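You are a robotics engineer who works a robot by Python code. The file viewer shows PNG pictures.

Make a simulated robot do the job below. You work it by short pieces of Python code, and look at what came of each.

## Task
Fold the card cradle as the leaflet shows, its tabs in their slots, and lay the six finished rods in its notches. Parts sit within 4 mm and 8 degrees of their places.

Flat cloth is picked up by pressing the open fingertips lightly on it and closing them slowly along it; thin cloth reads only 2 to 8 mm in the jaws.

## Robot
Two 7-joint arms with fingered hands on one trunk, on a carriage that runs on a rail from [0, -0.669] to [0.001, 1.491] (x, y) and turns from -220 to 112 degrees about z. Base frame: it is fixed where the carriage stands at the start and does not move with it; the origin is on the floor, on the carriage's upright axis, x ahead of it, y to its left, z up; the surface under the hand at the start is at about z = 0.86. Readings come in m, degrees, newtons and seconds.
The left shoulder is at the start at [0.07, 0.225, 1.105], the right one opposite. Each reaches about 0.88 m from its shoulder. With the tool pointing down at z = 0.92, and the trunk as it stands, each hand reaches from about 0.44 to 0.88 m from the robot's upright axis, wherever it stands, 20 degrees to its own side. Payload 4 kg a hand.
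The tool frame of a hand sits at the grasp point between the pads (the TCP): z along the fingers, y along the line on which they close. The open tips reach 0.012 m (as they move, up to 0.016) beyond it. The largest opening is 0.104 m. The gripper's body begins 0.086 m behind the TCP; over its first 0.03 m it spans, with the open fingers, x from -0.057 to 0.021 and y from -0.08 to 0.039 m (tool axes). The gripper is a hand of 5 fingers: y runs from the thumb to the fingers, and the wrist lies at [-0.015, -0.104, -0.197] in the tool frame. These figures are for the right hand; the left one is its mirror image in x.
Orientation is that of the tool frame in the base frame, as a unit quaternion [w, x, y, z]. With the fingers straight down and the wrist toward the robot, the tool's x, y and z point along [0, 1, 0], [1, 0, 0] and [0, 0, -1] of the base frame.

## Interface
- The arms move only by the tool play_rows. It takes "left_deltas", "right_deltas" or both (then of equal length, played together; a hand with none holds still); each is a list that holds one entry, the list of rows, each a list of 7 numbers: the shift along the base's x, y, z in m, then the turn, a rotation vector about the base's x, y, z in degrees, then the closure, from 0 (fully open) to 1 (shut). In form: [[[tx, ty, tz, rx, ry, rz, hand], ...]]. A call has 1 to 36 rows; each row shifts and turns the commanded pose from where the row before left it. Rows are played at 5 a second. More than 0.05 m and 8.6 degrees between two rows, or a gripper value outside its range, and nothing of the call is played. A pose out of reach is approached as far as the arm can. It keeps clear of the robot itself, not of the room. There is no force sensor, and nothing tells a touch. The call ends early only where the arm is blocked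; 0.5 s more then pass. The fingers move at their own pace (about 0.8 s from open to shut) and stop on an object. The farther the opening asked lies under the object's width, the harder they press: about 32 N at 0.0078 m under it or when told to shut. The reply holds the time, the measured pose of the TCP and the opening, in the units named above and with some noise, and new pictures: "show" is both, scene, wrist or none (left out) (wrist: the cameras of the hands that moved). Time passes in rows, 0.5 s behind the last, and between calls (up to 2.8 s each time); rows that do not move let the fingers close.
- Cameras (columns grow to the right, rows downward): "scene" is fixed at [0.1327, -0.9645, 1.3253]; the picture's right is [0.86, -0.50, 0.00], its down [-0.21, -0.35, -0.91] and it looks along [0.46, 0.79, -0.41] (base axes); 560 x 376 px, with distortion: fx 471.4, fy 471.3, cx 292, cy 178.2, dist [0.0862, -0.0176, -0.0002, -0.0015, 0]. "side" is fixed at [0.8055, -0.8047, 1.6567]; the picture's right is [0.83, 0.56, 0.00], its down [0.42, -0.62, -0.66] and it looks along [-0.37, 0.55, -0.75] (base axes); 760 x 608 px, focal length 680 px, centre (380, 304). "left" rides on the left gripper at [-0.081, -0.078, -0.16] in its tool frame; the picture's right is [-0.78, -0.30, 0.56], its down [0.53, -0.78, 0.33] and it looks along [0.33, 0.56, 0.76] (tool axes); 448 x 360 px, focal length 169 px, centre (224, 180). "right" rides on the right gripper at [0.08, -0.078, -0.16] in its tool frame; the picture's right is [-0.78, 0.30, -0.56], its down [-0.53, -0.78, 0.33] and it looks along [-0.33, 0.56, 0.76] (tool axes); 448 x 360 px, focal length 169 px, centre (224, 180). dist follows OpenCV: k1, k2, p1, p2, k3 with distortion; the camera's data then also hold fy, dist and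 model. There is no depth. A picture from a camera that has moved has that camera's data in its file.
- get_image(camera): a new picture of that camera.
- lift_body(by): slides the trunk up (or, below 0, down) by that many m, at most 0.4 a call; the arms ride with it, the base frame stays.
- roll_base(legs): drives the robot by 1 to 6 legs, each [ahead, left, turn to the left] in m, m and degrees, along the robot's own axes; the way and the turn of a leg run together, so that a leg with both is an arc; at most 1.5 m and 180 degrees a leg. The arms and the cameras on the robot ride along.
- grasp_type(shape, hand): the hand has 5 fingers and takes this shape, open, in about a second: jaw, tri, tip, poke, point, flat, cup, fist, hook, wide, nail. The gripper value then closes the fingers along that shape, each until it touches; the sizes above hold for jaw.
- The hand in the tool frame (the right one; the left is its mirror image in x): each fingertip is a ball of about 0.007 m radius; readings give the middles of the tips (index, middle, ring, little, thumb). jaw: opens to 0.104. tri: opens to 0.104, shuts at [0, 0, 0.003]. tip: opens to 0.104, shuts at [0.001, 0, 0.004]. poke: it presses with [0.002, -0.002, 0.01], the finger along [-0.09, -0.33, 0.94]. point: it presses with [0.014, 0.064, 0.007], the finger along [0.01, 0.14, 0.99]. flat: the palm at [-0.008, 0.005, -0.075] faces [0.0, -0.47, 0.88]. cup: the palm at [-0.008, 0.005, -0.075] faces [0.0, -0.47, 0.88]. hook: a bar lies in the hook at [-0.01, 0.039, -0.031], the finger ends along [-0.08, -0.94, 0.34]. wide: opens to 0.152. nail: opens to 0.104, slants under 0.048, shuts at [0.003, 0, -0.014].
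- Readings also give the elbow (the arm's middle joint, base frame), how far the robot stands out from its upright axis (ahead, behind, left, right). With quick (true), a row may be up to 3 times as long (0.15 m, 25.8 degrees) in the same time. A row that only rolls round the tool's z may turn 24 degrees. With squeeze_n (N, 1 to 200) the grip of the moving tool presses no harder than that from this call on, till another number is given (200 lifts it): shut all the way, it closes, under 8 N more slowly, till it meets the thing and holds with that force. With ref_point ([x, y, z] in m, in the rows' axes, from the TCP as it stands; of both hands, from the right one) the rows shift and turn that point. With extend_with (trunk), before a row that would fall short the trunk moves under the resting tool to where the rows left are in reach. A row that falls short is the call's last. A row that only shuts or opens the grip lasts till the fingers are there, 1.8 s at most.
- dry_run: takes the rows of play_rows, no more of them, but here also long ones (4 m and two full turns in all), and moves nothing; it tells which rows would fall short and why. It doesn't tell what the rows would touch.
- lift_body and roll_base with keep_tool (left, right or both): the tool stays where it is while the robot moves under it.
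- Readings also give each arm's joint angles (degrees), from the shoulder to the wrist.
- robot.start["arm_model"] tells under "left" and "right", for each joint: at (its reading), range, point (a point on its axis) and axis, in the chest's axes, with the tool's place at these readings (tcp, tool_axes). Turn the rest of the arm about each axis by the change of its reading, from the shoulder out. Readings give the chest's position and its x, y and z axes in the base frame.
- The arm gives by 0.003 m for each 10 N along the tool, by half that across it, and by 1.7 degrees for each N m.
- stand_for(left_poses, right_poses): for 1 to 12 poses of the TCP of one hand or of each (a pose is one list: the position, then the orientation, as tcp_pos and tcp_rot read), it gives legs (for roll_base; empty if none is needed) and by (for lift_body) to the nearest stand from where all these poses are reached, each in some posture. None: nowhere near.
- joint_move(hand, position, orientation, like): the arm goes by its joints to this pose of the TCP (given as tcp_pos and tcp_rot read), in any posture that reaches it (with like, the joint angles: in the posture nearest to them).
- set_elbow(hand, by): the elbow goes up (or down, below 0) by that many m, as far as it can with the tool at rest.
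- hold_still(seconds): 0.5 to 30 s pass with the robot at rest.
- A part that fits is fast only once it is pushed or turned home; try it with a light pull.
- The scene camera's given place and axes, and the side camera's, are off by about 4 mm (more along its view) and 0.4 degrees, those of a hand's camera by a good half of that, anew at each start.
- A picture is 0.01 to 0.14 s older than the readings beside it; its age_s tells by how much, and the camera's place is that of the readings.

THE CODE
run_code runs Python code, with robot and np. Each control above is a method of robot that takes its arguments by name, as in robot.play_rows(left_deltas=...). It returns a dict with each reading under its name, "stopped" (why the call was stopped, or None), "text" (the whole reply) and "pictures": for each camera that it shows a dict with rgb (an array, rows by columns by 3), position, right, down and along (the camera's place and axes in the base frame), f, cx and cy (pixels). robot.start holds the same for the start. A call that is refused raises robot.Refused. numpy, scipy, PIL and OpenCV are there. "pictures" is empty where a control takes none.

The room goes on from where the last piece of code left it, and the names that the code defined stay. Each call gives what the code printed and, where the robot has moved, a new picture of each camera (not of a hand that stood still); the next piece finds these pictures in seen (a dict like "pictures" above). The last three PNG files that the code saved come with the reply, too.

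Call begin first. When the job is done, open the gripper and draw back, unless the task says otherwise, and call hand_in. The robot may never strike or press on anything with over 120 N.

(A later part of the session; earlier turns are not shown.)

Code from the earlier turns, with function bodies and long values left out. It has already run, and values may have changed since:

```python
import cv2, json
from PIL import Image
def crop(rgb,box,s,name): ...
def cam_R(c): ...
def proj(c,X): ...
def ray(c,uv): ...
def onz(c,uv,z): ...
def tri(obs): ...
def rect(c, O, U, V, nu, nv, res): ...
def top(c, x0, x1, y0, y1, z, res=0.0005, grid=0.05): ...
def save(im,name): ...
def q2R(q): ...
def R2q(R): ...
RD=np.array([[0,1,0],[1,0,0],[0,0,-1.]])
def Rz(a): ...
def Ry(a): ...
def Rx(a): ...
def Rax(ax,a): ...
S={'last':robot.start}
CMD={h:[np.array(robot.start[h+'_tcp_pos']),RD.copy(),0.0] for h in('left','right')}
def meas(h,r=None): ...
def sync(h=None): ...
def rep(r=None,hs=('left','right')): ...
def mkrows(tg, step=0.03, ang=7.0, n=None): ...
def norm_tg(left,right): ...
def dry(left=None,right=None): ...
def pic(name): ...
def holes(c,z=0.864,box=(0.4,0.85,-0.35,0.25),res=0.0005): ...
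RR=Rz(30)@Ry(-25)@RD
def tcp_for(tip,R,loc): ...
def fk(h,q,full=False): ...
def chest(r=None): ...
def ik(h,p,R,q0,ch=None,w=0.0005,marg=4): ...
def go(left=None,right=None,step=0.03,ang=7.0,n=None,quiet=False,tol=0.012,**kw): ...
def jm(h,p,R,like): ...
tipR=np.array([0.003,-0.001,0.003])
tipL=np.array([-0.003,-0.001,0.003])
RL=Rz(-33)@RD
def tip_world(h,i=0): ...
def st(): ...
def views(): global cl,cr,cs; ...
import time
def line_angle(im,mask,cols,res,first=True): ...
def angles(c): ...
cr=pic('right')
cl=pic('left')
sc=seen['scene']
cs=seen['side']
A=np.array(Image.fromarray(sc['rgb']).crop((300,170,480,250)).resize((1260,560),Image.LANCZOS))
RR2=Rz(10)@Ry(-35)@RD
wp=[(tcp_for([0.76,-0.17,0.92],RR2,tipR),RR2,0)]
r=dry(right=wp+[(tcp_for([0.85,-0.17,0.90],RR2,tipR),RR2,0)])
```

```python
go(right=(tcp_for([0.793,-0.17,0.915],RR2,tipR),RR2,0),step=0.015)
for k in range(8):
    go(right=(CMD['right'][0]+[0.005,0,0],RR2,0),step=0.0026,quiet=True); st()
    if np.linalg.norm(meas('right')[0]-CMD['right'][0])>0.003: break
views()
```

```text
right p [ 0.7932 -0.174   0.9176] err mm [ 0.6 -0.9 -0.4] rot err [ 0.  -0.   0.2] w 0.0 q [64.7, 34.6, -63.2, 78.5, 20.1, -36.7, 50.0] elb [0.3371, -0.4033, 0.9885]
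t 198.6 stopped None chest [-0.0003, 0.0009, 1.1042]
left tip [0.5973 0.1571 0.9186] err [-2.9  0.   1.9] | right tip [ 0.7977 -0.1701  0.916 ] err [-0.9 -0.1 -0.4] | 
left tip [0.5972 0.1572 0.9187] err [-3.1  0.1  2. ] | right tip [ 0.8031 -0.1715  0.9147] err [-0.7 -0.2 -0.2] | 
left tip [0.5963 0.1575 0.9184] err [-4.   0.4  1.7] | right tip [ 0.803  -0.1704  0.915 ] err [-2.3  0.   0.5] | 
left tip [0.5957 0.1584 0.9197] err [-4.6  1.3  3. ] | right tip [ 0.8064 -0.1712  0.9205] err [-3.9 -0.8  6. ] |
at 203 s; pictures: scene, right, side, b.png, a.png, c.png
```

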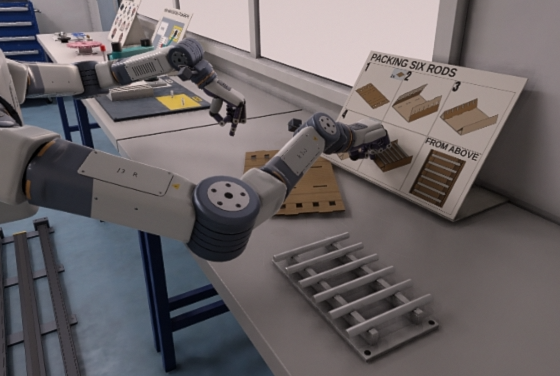

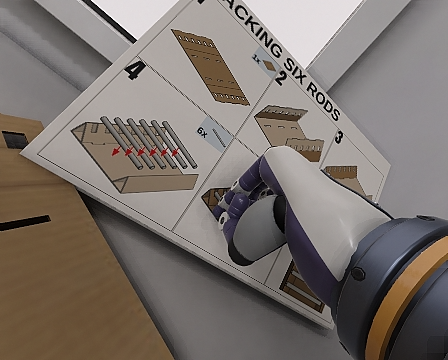

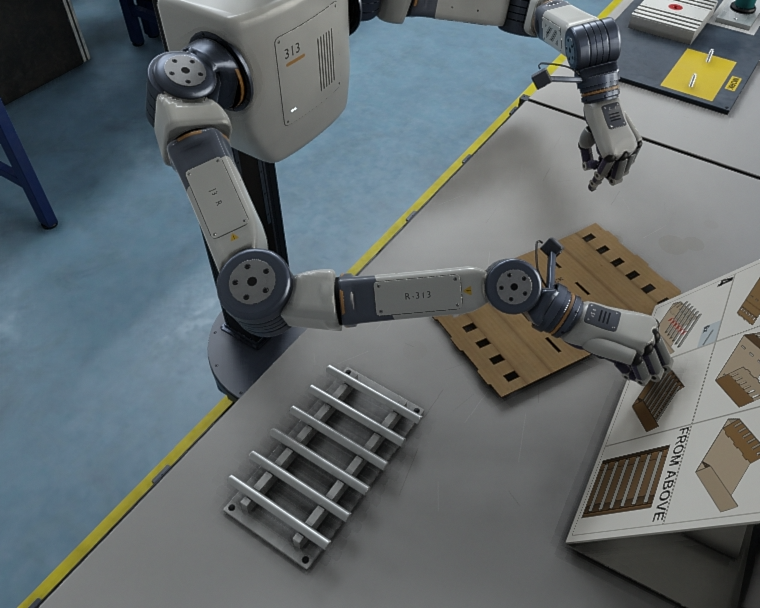

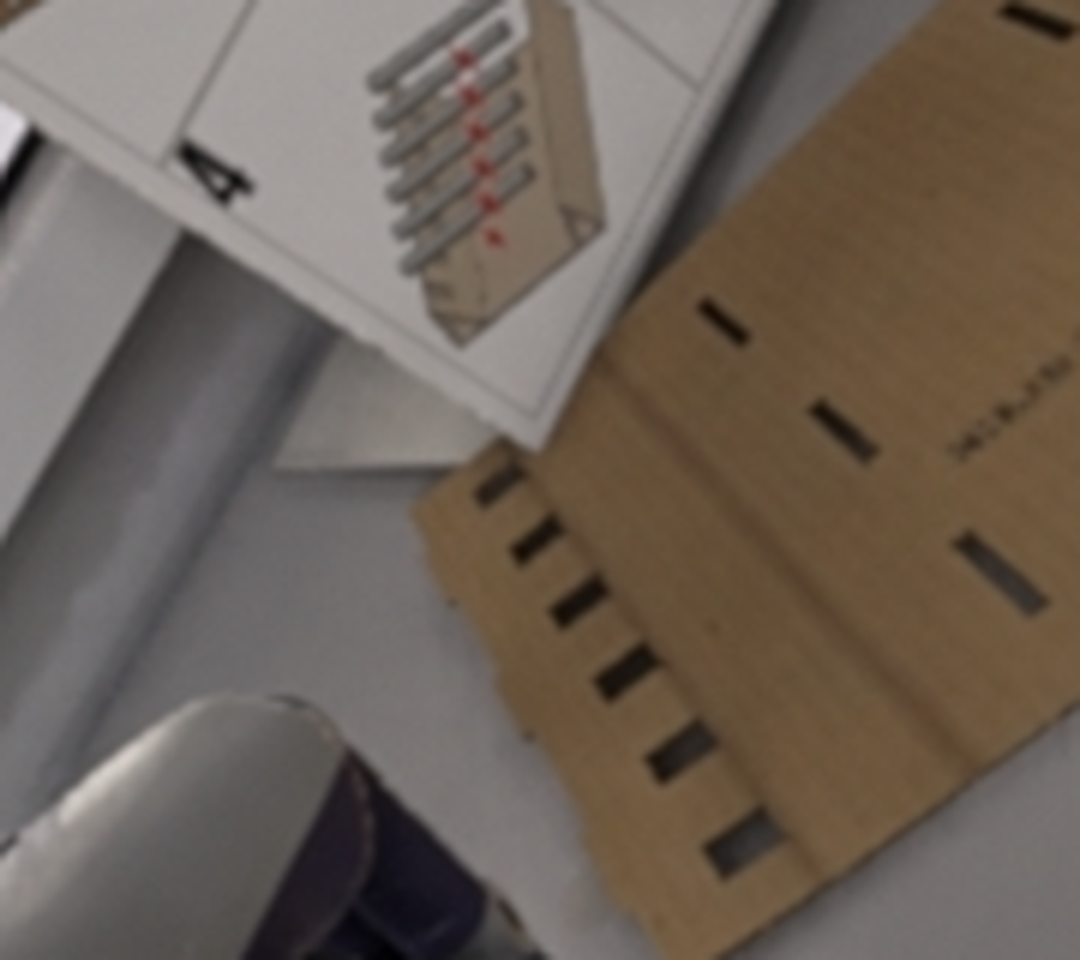

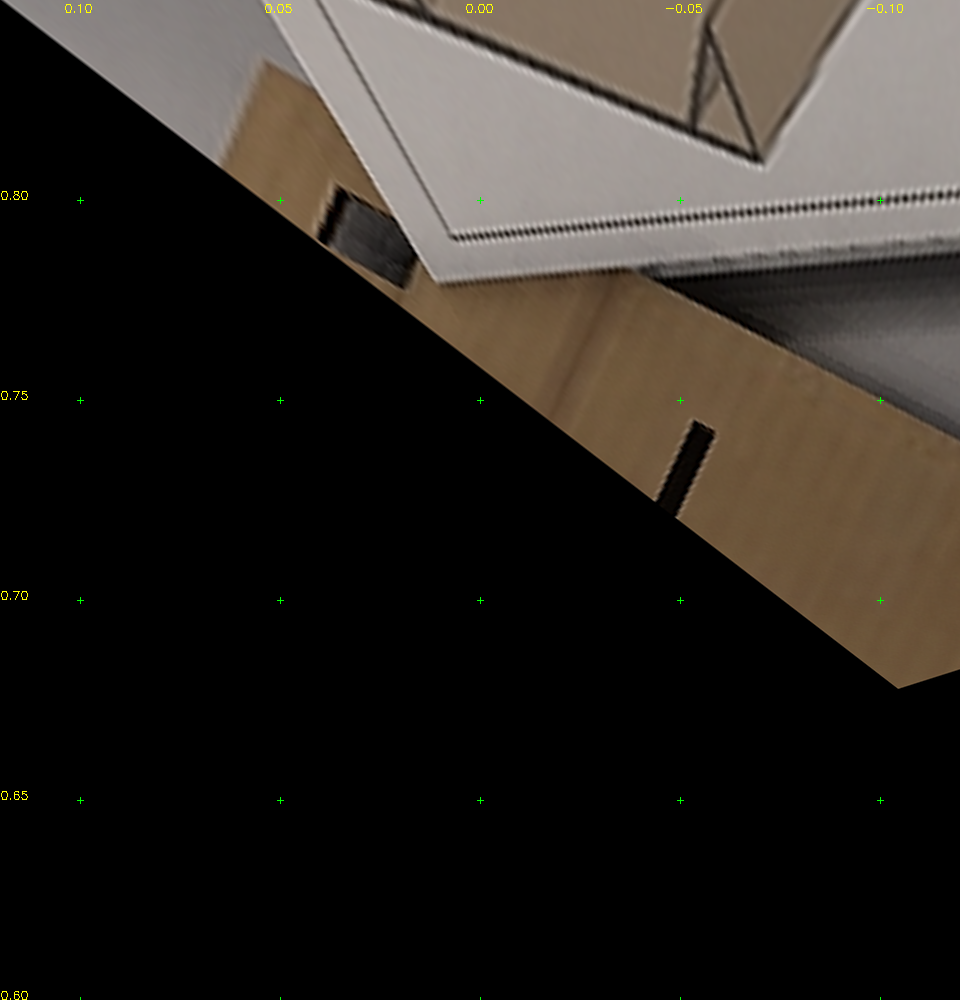

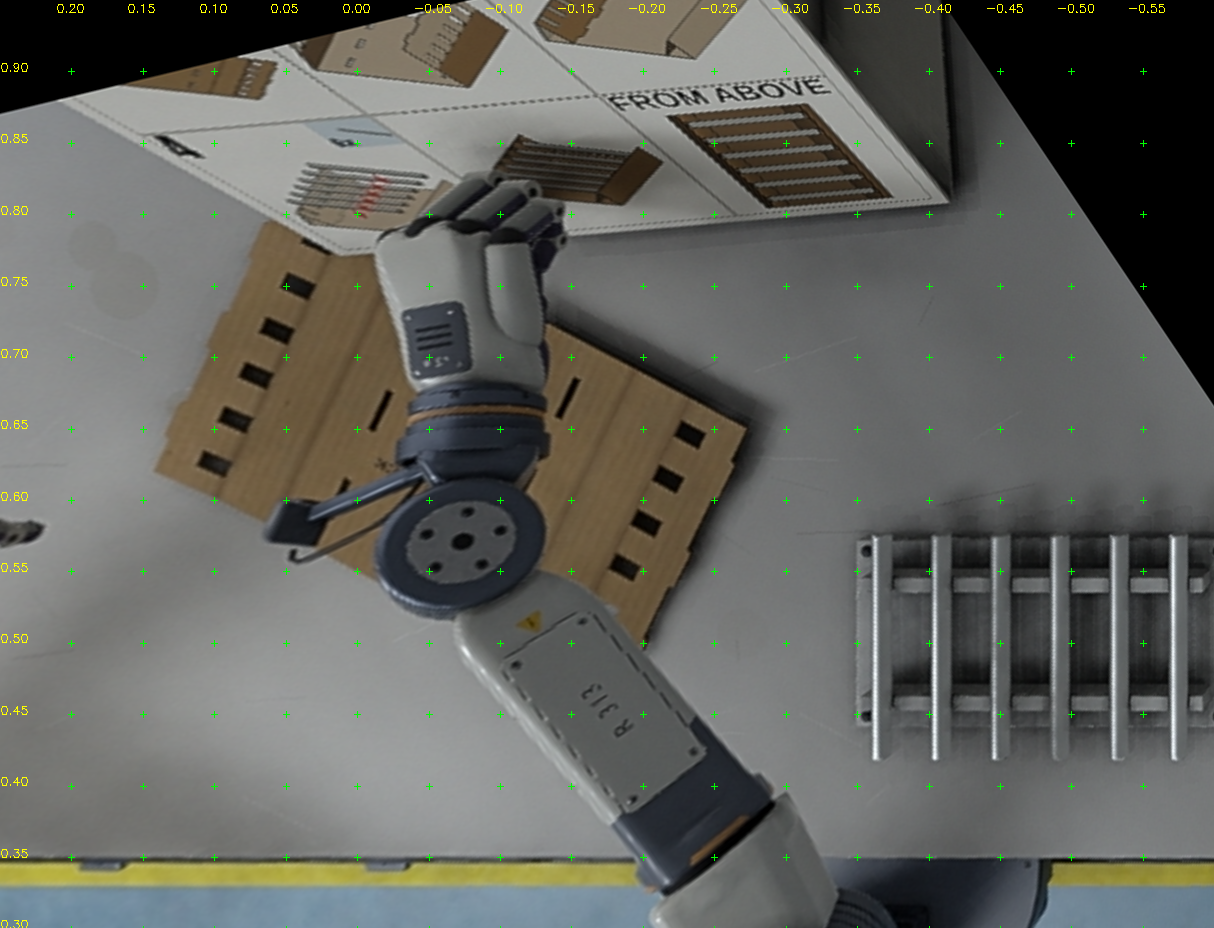

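```python
go(right=(CMD['right'][0]+[0,0,0.003],RR2,0)); st()
cs=pic('side'); cl=pic('left')
res=[]
for cc in (cs,cl):
    H=holes(cc,z=0.865); W=np.array([h for h in H if h[3]<2.4 and h[1]>0.0 and h[2]>120]); W=W[np.argsort(W[:,0])]; print(np.round(W,4)); res.append(W[0,:2])
w=(res[0]+res[1])/2; print(w)
def hook(w,R,zp=0.866,h='left'):
    tp=tipL if h=='left' else tipR
    go(**{h:(tcp_for([*w,0.885],R,tp),R,0)},step=0.03,quiet=True)
    S['last']=robot.hold_still(seconds=0.5); t=tip_world(h)
    p=CMD[h][0]+[*(w-t[:2]),0]
    go(**{h:(p,R,0)},quiet=True); p=p.copy(); p[2]=zp
    go(**{h:(p,R,0)},step=0.003,quiet=True); st()
hook(w,RL)
C=np.array([0.775,-0.02,0])
for k in range(5):
    p=CMD['left'][0]; pn=C+Rz(-1.6)@(p-C)
    go(left=(pn,RL,0),step=0.003,quiet=True); st()
    if np.linalg.norm((meas('left')[0]-CMD['left'][0])[:2])>0.007: break
views()
```

```text
right p [ 0.8076 -0.1739  0.9292] err mm [-5.  -0.8  8.2] rot err [ 0.3 -0.5  0.4] w 0.0 q [66.8, 32.4, -63.6, 73.5, 22.4, -34.7, 47.6] elb [0.3467, -0.3926, 0.9976]
t 206.2 stopped None chest [-0.0021, -0.0003, 1.1033]
left tip [0.5953 0.1584 0.9201] err [-5.   1.3  3.4] | right tip [ 0.8091 -0.1714  0.9273] err [-5.  -0.8  8.2] | 
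[[6.4950e-01 1.2350e-01 1.9350e+02 2.0354e+00]
 [6.7730e-01 1.0400e-01 2.0425e+02 2.0211e+00]
 [7.0530e-01 8.4800e-02 2.1125e+02 1.9721e+00]
 [7.3350e-01 6.5400e-02 2.1825e+02 1.9451e+00]
 [7.6180e-01 4.6000e-02 2.1350e+02 1.9309e+00]]
[[6.5570e-01 1.1910e-01 1.7350e+02 2.0007e+00]
 [6.8600e-01 9.6800e-02 1.7425e+02 1.9131e+00]
 [7.1660e-01 7.4500e-02 1.8175e+02 1.9270e+00]
 [7.4740e-01 5.1900e-02 1.7025e+02 2.0324e+00]
 [7.7910e-01 2.8900e-02 1.4825e+02 2.1741e+00]]
[0.65260319 0.12128447]
left tip [0.6468 0.1241 0.8727] err [-0.8  0.9  8.2] | right tip [ 0.8091 -0.1706  0.9268] err [-5.   0.   7.7] | 
left tip [0.6539 0.1243 0.8752] err [-0.9 -0.2 10.8] | right tip [ 0.8096 -0.1708  0.9263] err [-4.5 -0.2  7.2] | 
left tip [0.6605 0.128  0.8734] err [-2.5  0.4 11. ] | right tip [ 0.8095 -0.171   0.9266] err [-4.7 -0.4  7.5] | 
left tip [0.6644 0.1293 0.8733] err [-2.  -1.9 10.4] | right tip [ 0.8068 -0.1704  0.9227] err [-4.1 -0.1  4.9] | 
left tip [0.6706 0.1321 0.872 ] err [-0.1 -2.1  9.1] | right tip [ 0.8062 -0.1703  0.922 ] err [-4.4  0.1  5.3] | 
left tip [0.6779 0.1356 0.8716] err [0.1 0.4 9.3] | right tip [ 0.8095 -0.1706  0.9304] err [-5.5 -0.1 11.3] |
at 218 s; pictures: scene, right, left, side, b.png, a.png, c.png
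```

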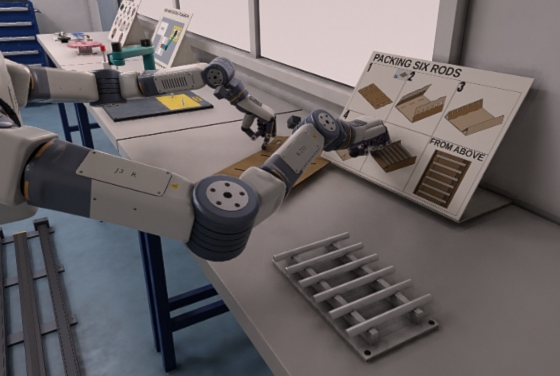

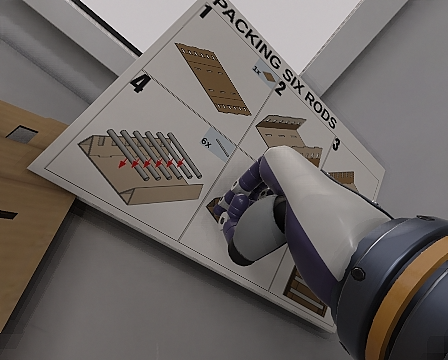

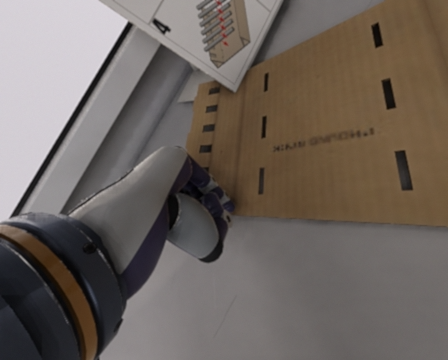

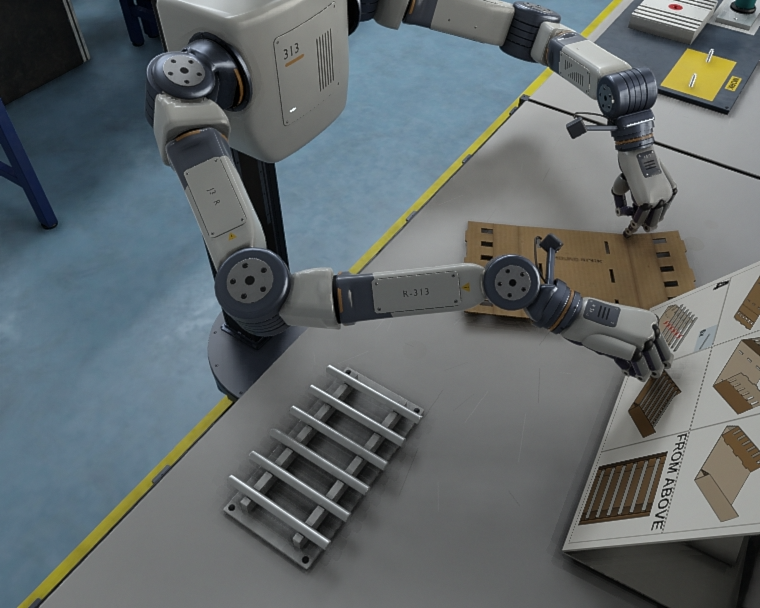

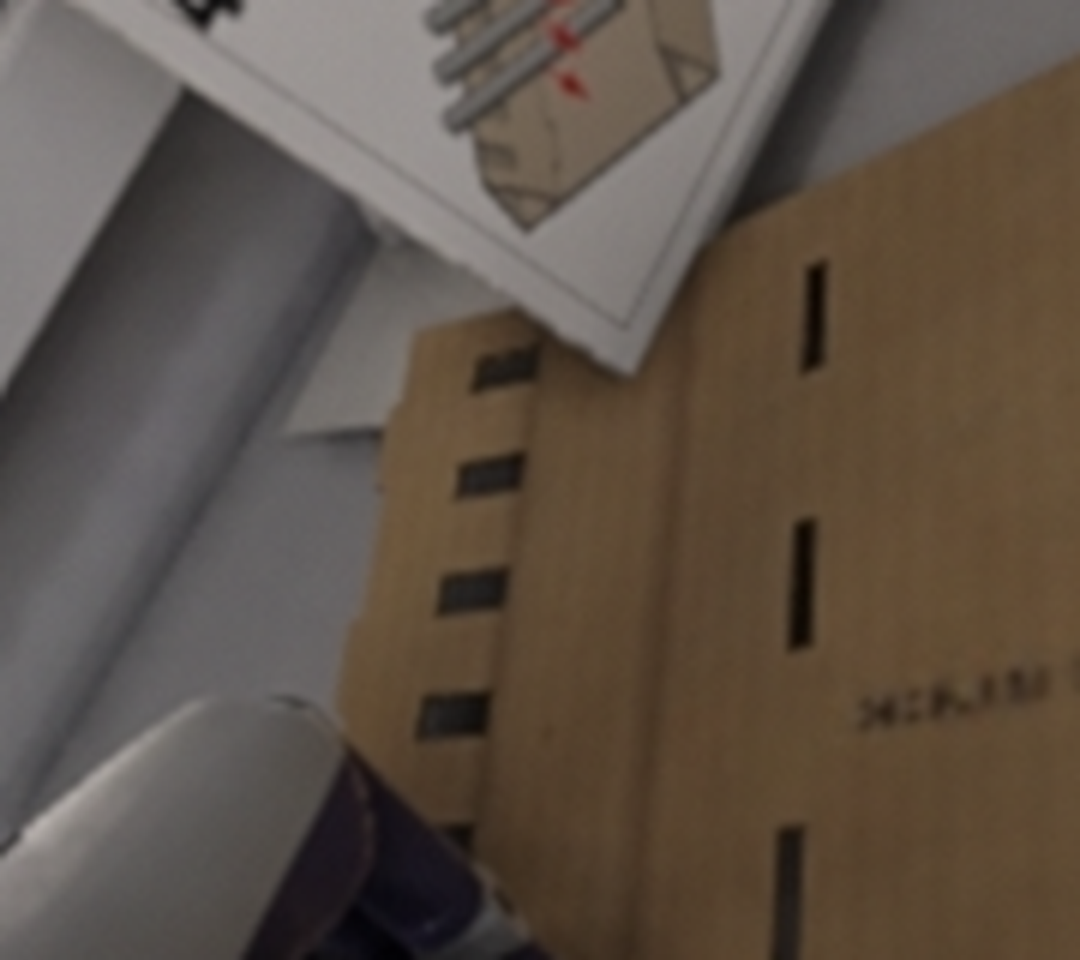

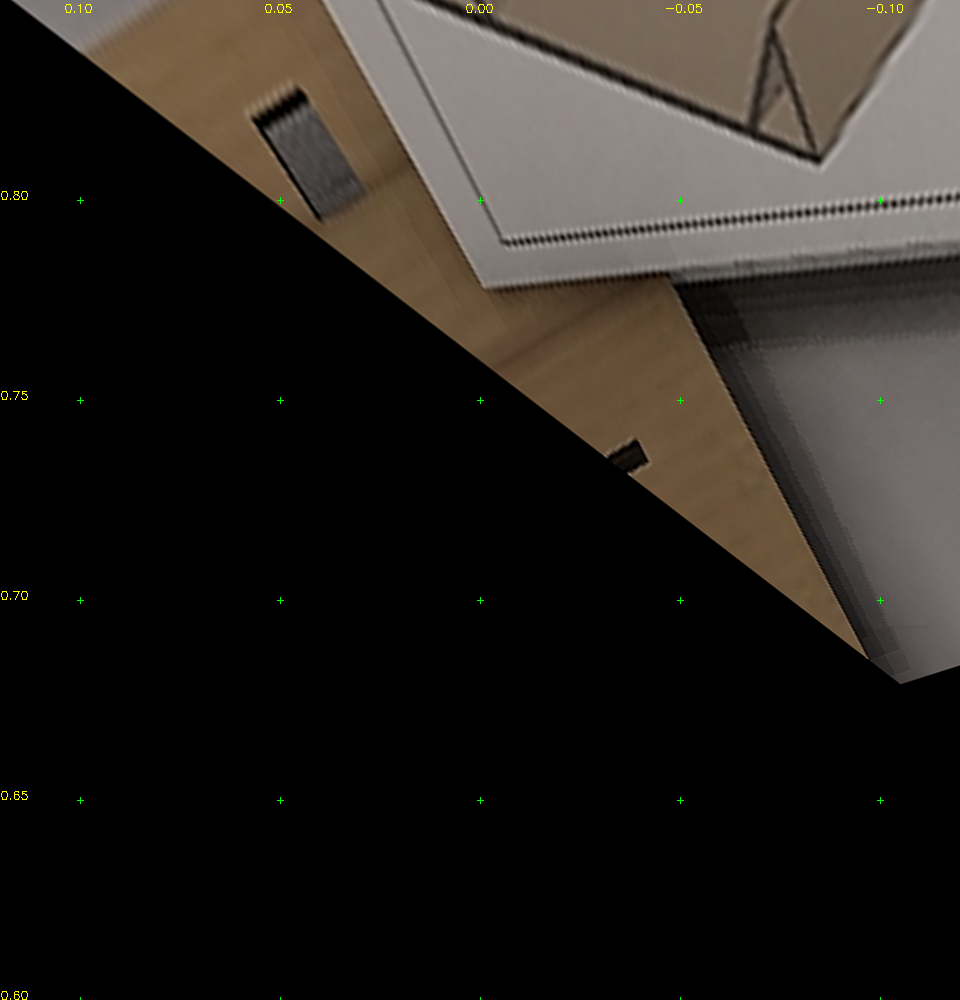

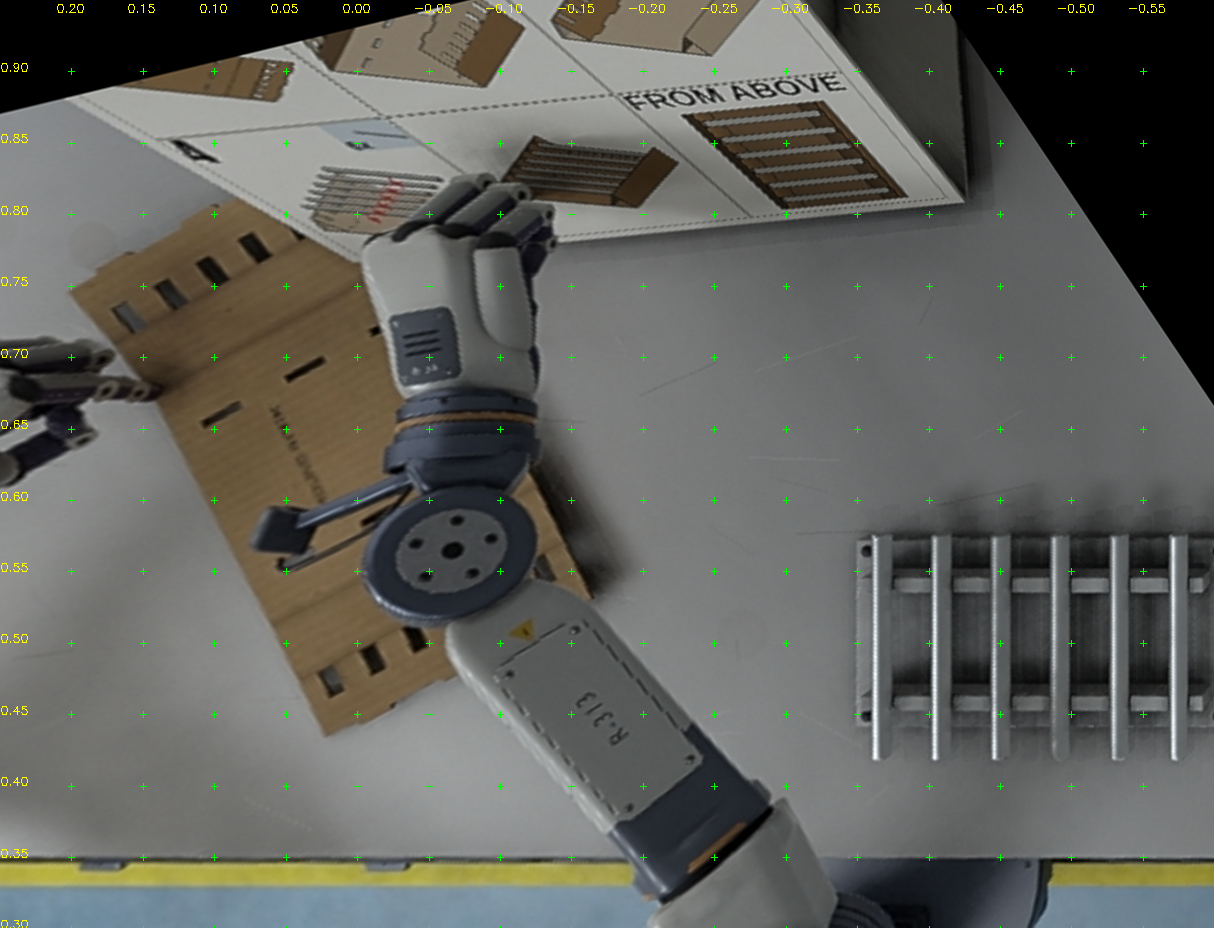

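```python
go(left=([0.67,0.19,0.92],RL,0),right=(CMD['right'][0]+[-0.03,0,0.012],RR2,0),step=0.03)
for k in range(2):
    cs=pic('side'); cl=pic('left')
    for cc in (cs,cl):
        H=holes(cc,z=0.866,box=(0.6,0.95,-0.05,0.3)); W=np.array([h for h in H if h[3]<2.6 and h[2]>120]); W=W[np.argsort(-W[:,1])]; print(np.round(W,4))
    if k==0: S['last']=robot.hold_still(seconds=1)
views()
crop(cl['rgb'],(170,20,350,200),6,'b.png')
```

```text
left p [0.6685 0.1894 0.9193] err mm [-1.5 -0.6 -0.7] rot err [0.1 0.2 0.1] w 0.0001 q [73.5, 40.7, -62.0, 83.1, 72.3, -68.1, 4.5] elb [0.3315, 0.434, 1.0388]
right p [ 0.7822 -0.1719  0.9321] err mm [-0.4  1.2 -0.9] rot err [ 0.1 -0.2  0.1] w 0.0 q [65.4, 36.2, -63.1, 82.1, 20.8, -39.2, 50.6] elb [0.3338, -0.4104, 0.9972]
t 222.9 stopped None chest [-0.0006, 0.0005, 1.1058]
[[8.1400e-01 1.7250e-01 2.9475e+02 2.0276e+00]
 [8.1550e-01 1.3530e-01 2.6525e+02 2.0930e+00]
 [8.1670e-01 9.9200e-02 2.2250e+02 1.9349e+00]]
[[8.7230e-01 7.0500e-02 5.1100e+02 2.3955e+00]
 [8.7330e-01 2.8000e-02 4.6025e+02 2.5175e+00]]
[[8.1390e-01 1.7250e-01 2.9425e+02 2.0469e+00]
 [8.1540e-01 1.3530e-01 2.6500e+02 2.0830e+00]
 [8.1660e-01 9.8900e-02 2.2225e+02 1.8531e+00]]
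[[ 8.7330e-01  2.7900e-02  4.9900e+02  2.4898e+00]
 [ 8.7530e-01 -1.5000e-02  4.4775e+02  2.5398e+00]]
at 224 s; pictures: scene, right, left, side, a.png, c.png, b.png
```

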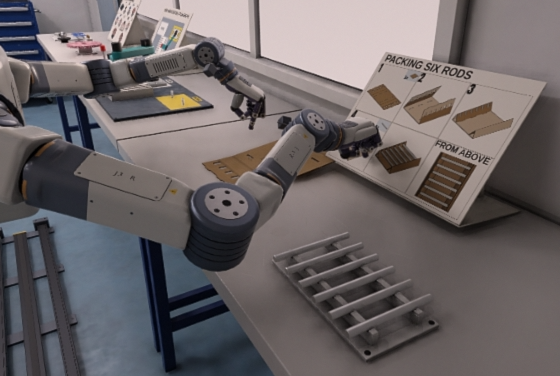

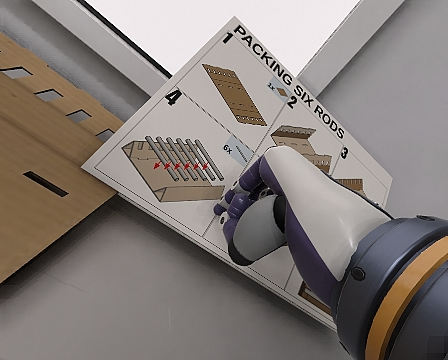

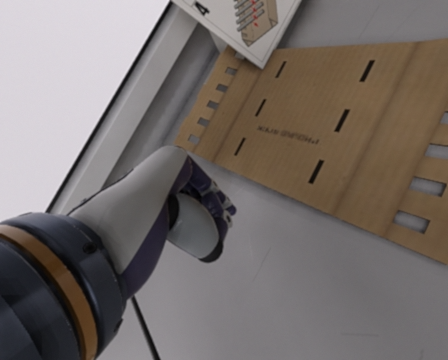

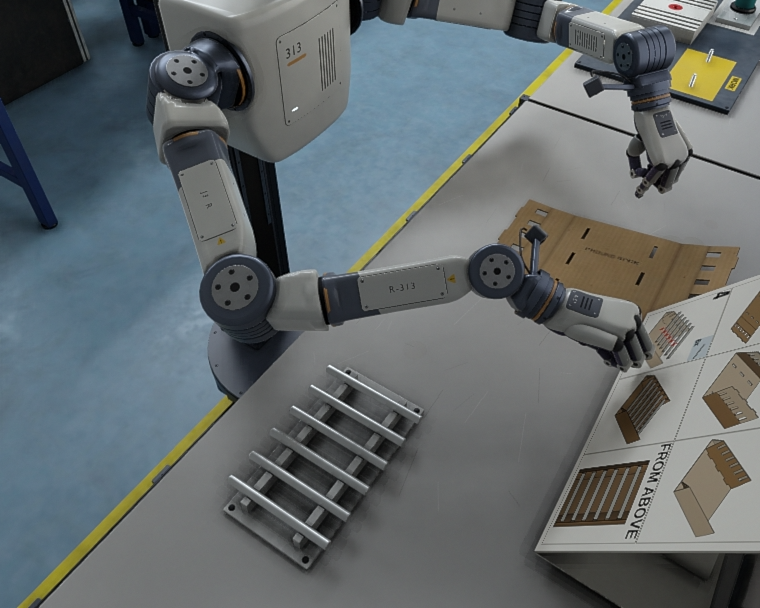

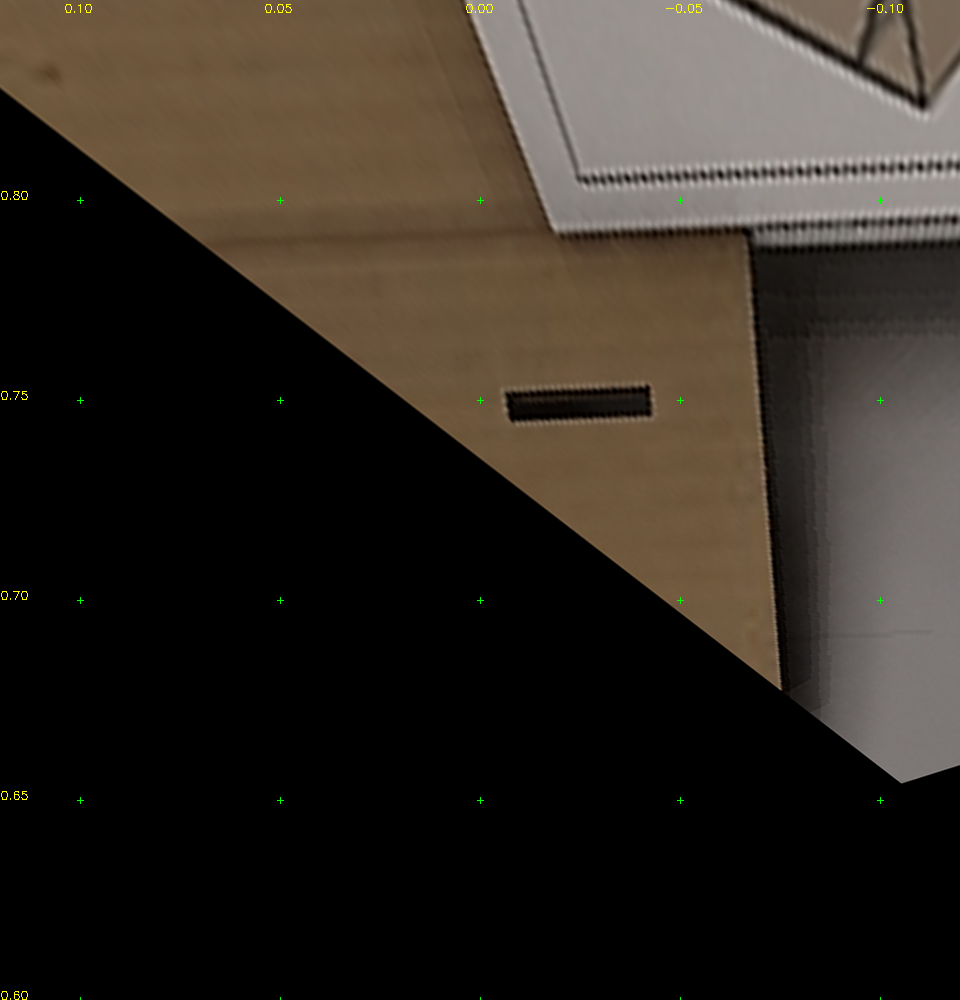

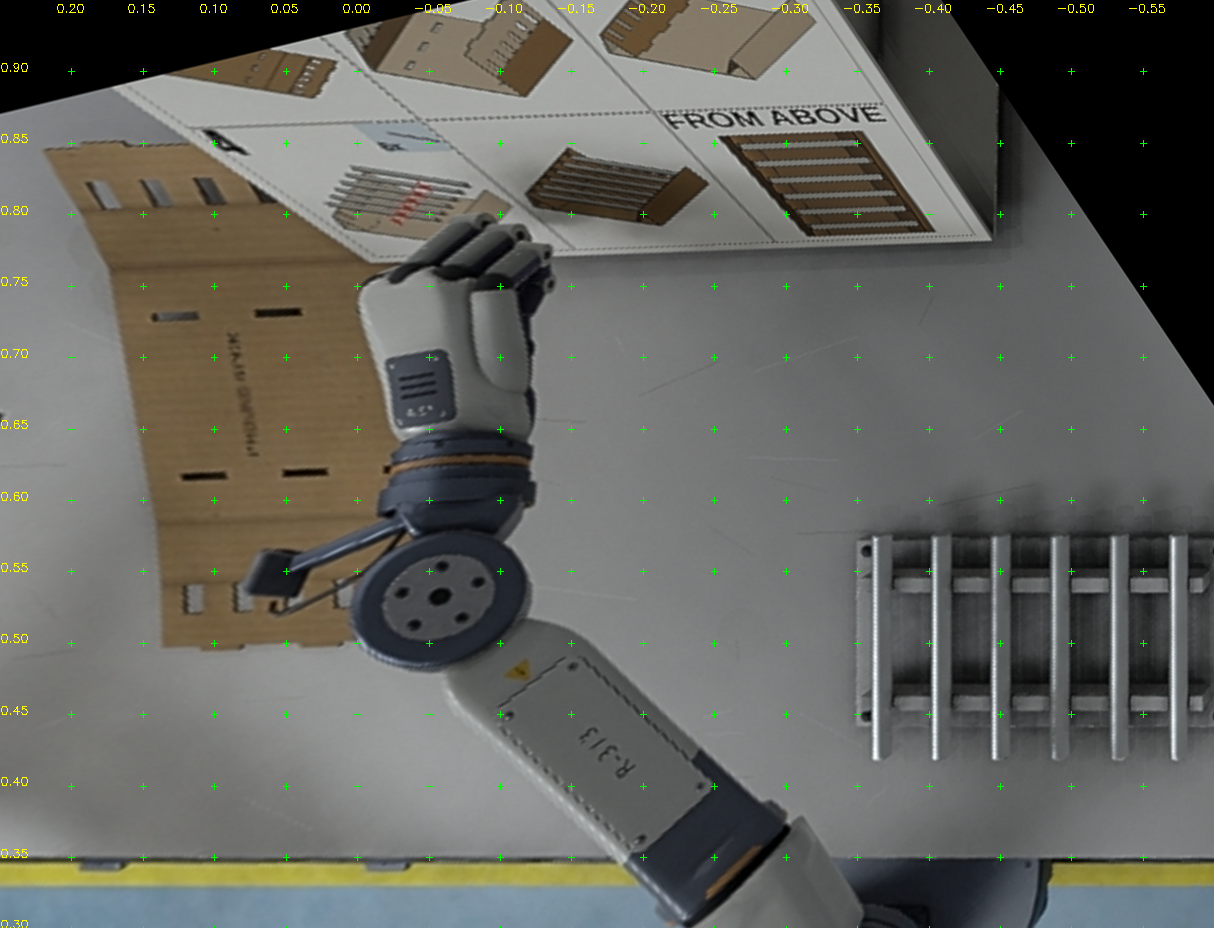

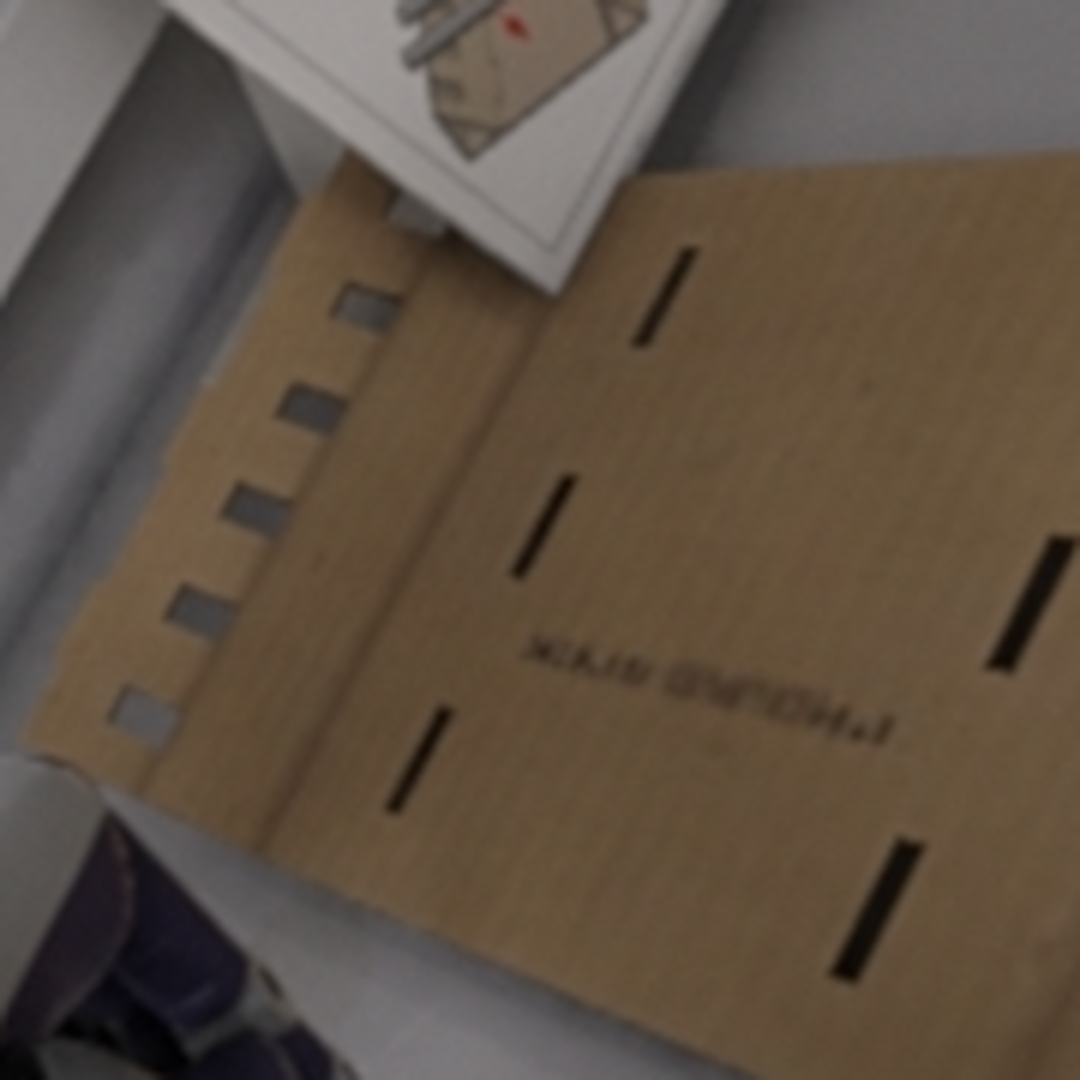

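```python
def zoom(c,u,v,r=20,s=12):
    im=np.array(Image.fromarray(c['rgb']).crop((u-r,v-r,u+r,v+r)).resize((2*r*s,2*r*s),Image.BICUBIC))
    for k in range(-r,r,5):
        if (u+k)%5==0 or True:
            cv2.line(im,(int((k+r+0.5)*s),0),(int((k+r+0.5)*s),6),(255,255,0),1); cv2.putText(im,str(u+k),(int((k+r+0.5)*s)-10,18),0,0.35,(255,255,0),1)
            cv2.line(im,(0,int((k+r+0.5)*s)),(6,int((k+r+0.5)*s)),(255,255,0),1); cv2.putText(im,str(v+k),(8,int((k+r+0.5)*s)+4),0,0.35,(255,255,0),1)
    return im
save(np.hstack([zoom(cr,100,180,30,12),zoom(cl,270,60,30,12)]),'a.png')
print(tri([(cr,(81,168)),(cl,(262,68.5))]))
print(tri([(cr,(116,193)),(cl,(273,49))]))
print('slot',tri([(cr,(46,184)),(cl,(280.5,69))]))
print('near crease end',tri([(cs,(686,245)),(cl,(213,163))]))
print('flap corner',tri([(cs,(740,248)),(cl,(174,143))]))
print('leaflet RF',tri([(seen['scene'],(460,226)),(cs,(535,550))]))
```

```text
(array([ 0.76711198, -0.0347267 ,  0.88808088]), [array([ 0.8, -0.7]), array([0.5, 0.3])])
(array([ 0.76785636, -0.07427997,  0.88664646]), [array([ 1.2, -1.2]), array([0.8, 0.6])])
slot (array([ 0.73432868, -0.03587178,  0.88361805]), [array([ 0.9, -0.7]), array([0.4, 0.2])])
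near crease end (array([0.76839351, 0.1454663 , 0.88306164]), [array([-2.,  1.]), array([-2.,  0.])])
flap corner (array([0.84367284, 0.1456846 , 0.91778828]), [array([-0.6,  0.4]), array([-0.6,  0. ])])
leaflet RF (array([ 0.78458942, -0.4559329 ,  0.88554924]), [array([-1.3, -0.9]), array([-0.2,  2.5])])
at 224 s; pictures: a.png
```

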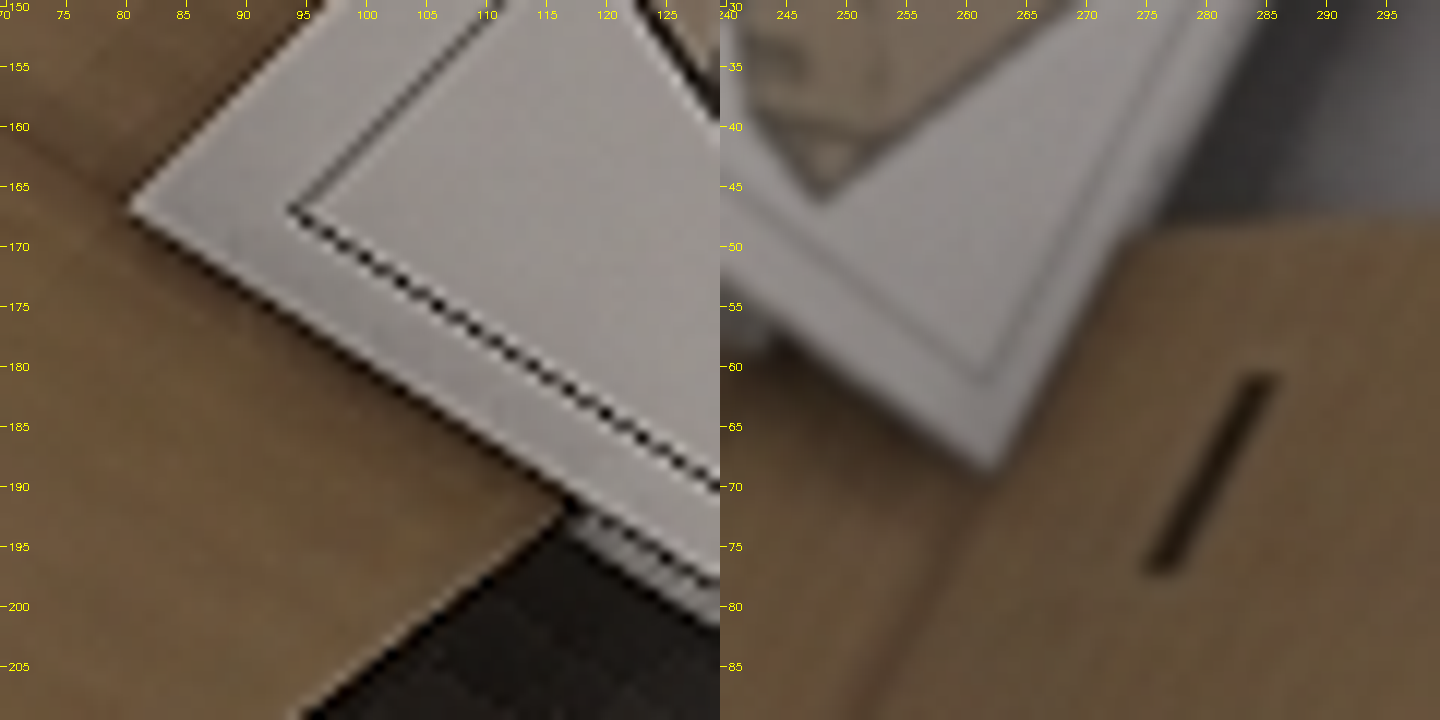

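```python
RL3=Rz(-55)@Ry(-35)@RD; RR3=Rz(30)@Ry(-25)@RD
wl=[(tcp_for([0.76,0.05,0.94],RL3,tipL),RL3,0),(tcp_for([0.781,-0.012,0.904],RL3,tipL),RL3,0)]
wr=[(tcp_for([0.75,-0.11,0.92],RR3,tipR),RR3,0),(tcp_for([0.756,-0.098,0.878],RR3,tipR),RR3,0)]
r=dry(left=wl+[(tcp_for([0.781,-0.04,0.904],RL3,tipL),RL3,0)],right=wr+[(tcp_for([0.756,-0.06,0.878],RR3,tipR),RR3,0)]); assert 'every row is in reach' in r['text']
go(left=wl,right=wr,step=0.02); st()
def views2():
    global cr,cl,cs
    cr=pic('right'); cl=pic('left'); cs=pic('side')
    crop(cl['rgb'],(190,110,370,290),6,'b.png'); crop(cr['rgb'],(110,110,290,290),6,'a.png')
views2()
```

```text
every row is in reach
left fingertips at the last pose, as now bent (base frame): [[0.781, -0.039, 0.904], [0.771, -0.008, 0.944], [0.781, 0.008, 0.948], [0.788, 0.019, 0.954], [0.761, -0.019, 0.939]]
right fingertips at the last pose, as now bent (base frame): [[0.758, -0.06, 0.879], [0.741, -0.082, 0.922], [0.744, -0.099, 0.928], [0.746, -0.112, 0.934], [0.737, -0.068, 0.917]]
left p [ 0.7826 -0.0094  0.907 ] err mm [-0.3  0.1 -0. ] rot err [0.2 0.  0.1] w 0.0001 q [65.0, 10.7, -45.4, 47.2, 94.9, -41.0, -52.7] elb [0.3809, 0.2723, 0.977]
right p [ 0.7575 -0.102   0.8805] err mm [ 0.3 -1.2 -0.6] rot err [-0.1 -0.1 -0. ] w 0.0 q [72.1, 33.1, -76.0, 75.1, 55.8, -29.6, 21.2] elb [0.3552, -0.3946, 1.0226]
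t 227.1 stopped None chest [-0.0007, 0.0005, 1.1063]
left tip [ 0.7811 -0.0109  0.9039] err [-0.3  0.1 -0. ] | right tip [ 0.7583 -0.0995  0.8779] err [ 0.3 -1.2 -0.6] |
at 227 s; pictures: scene, right, left, side, b.png, a.png
```

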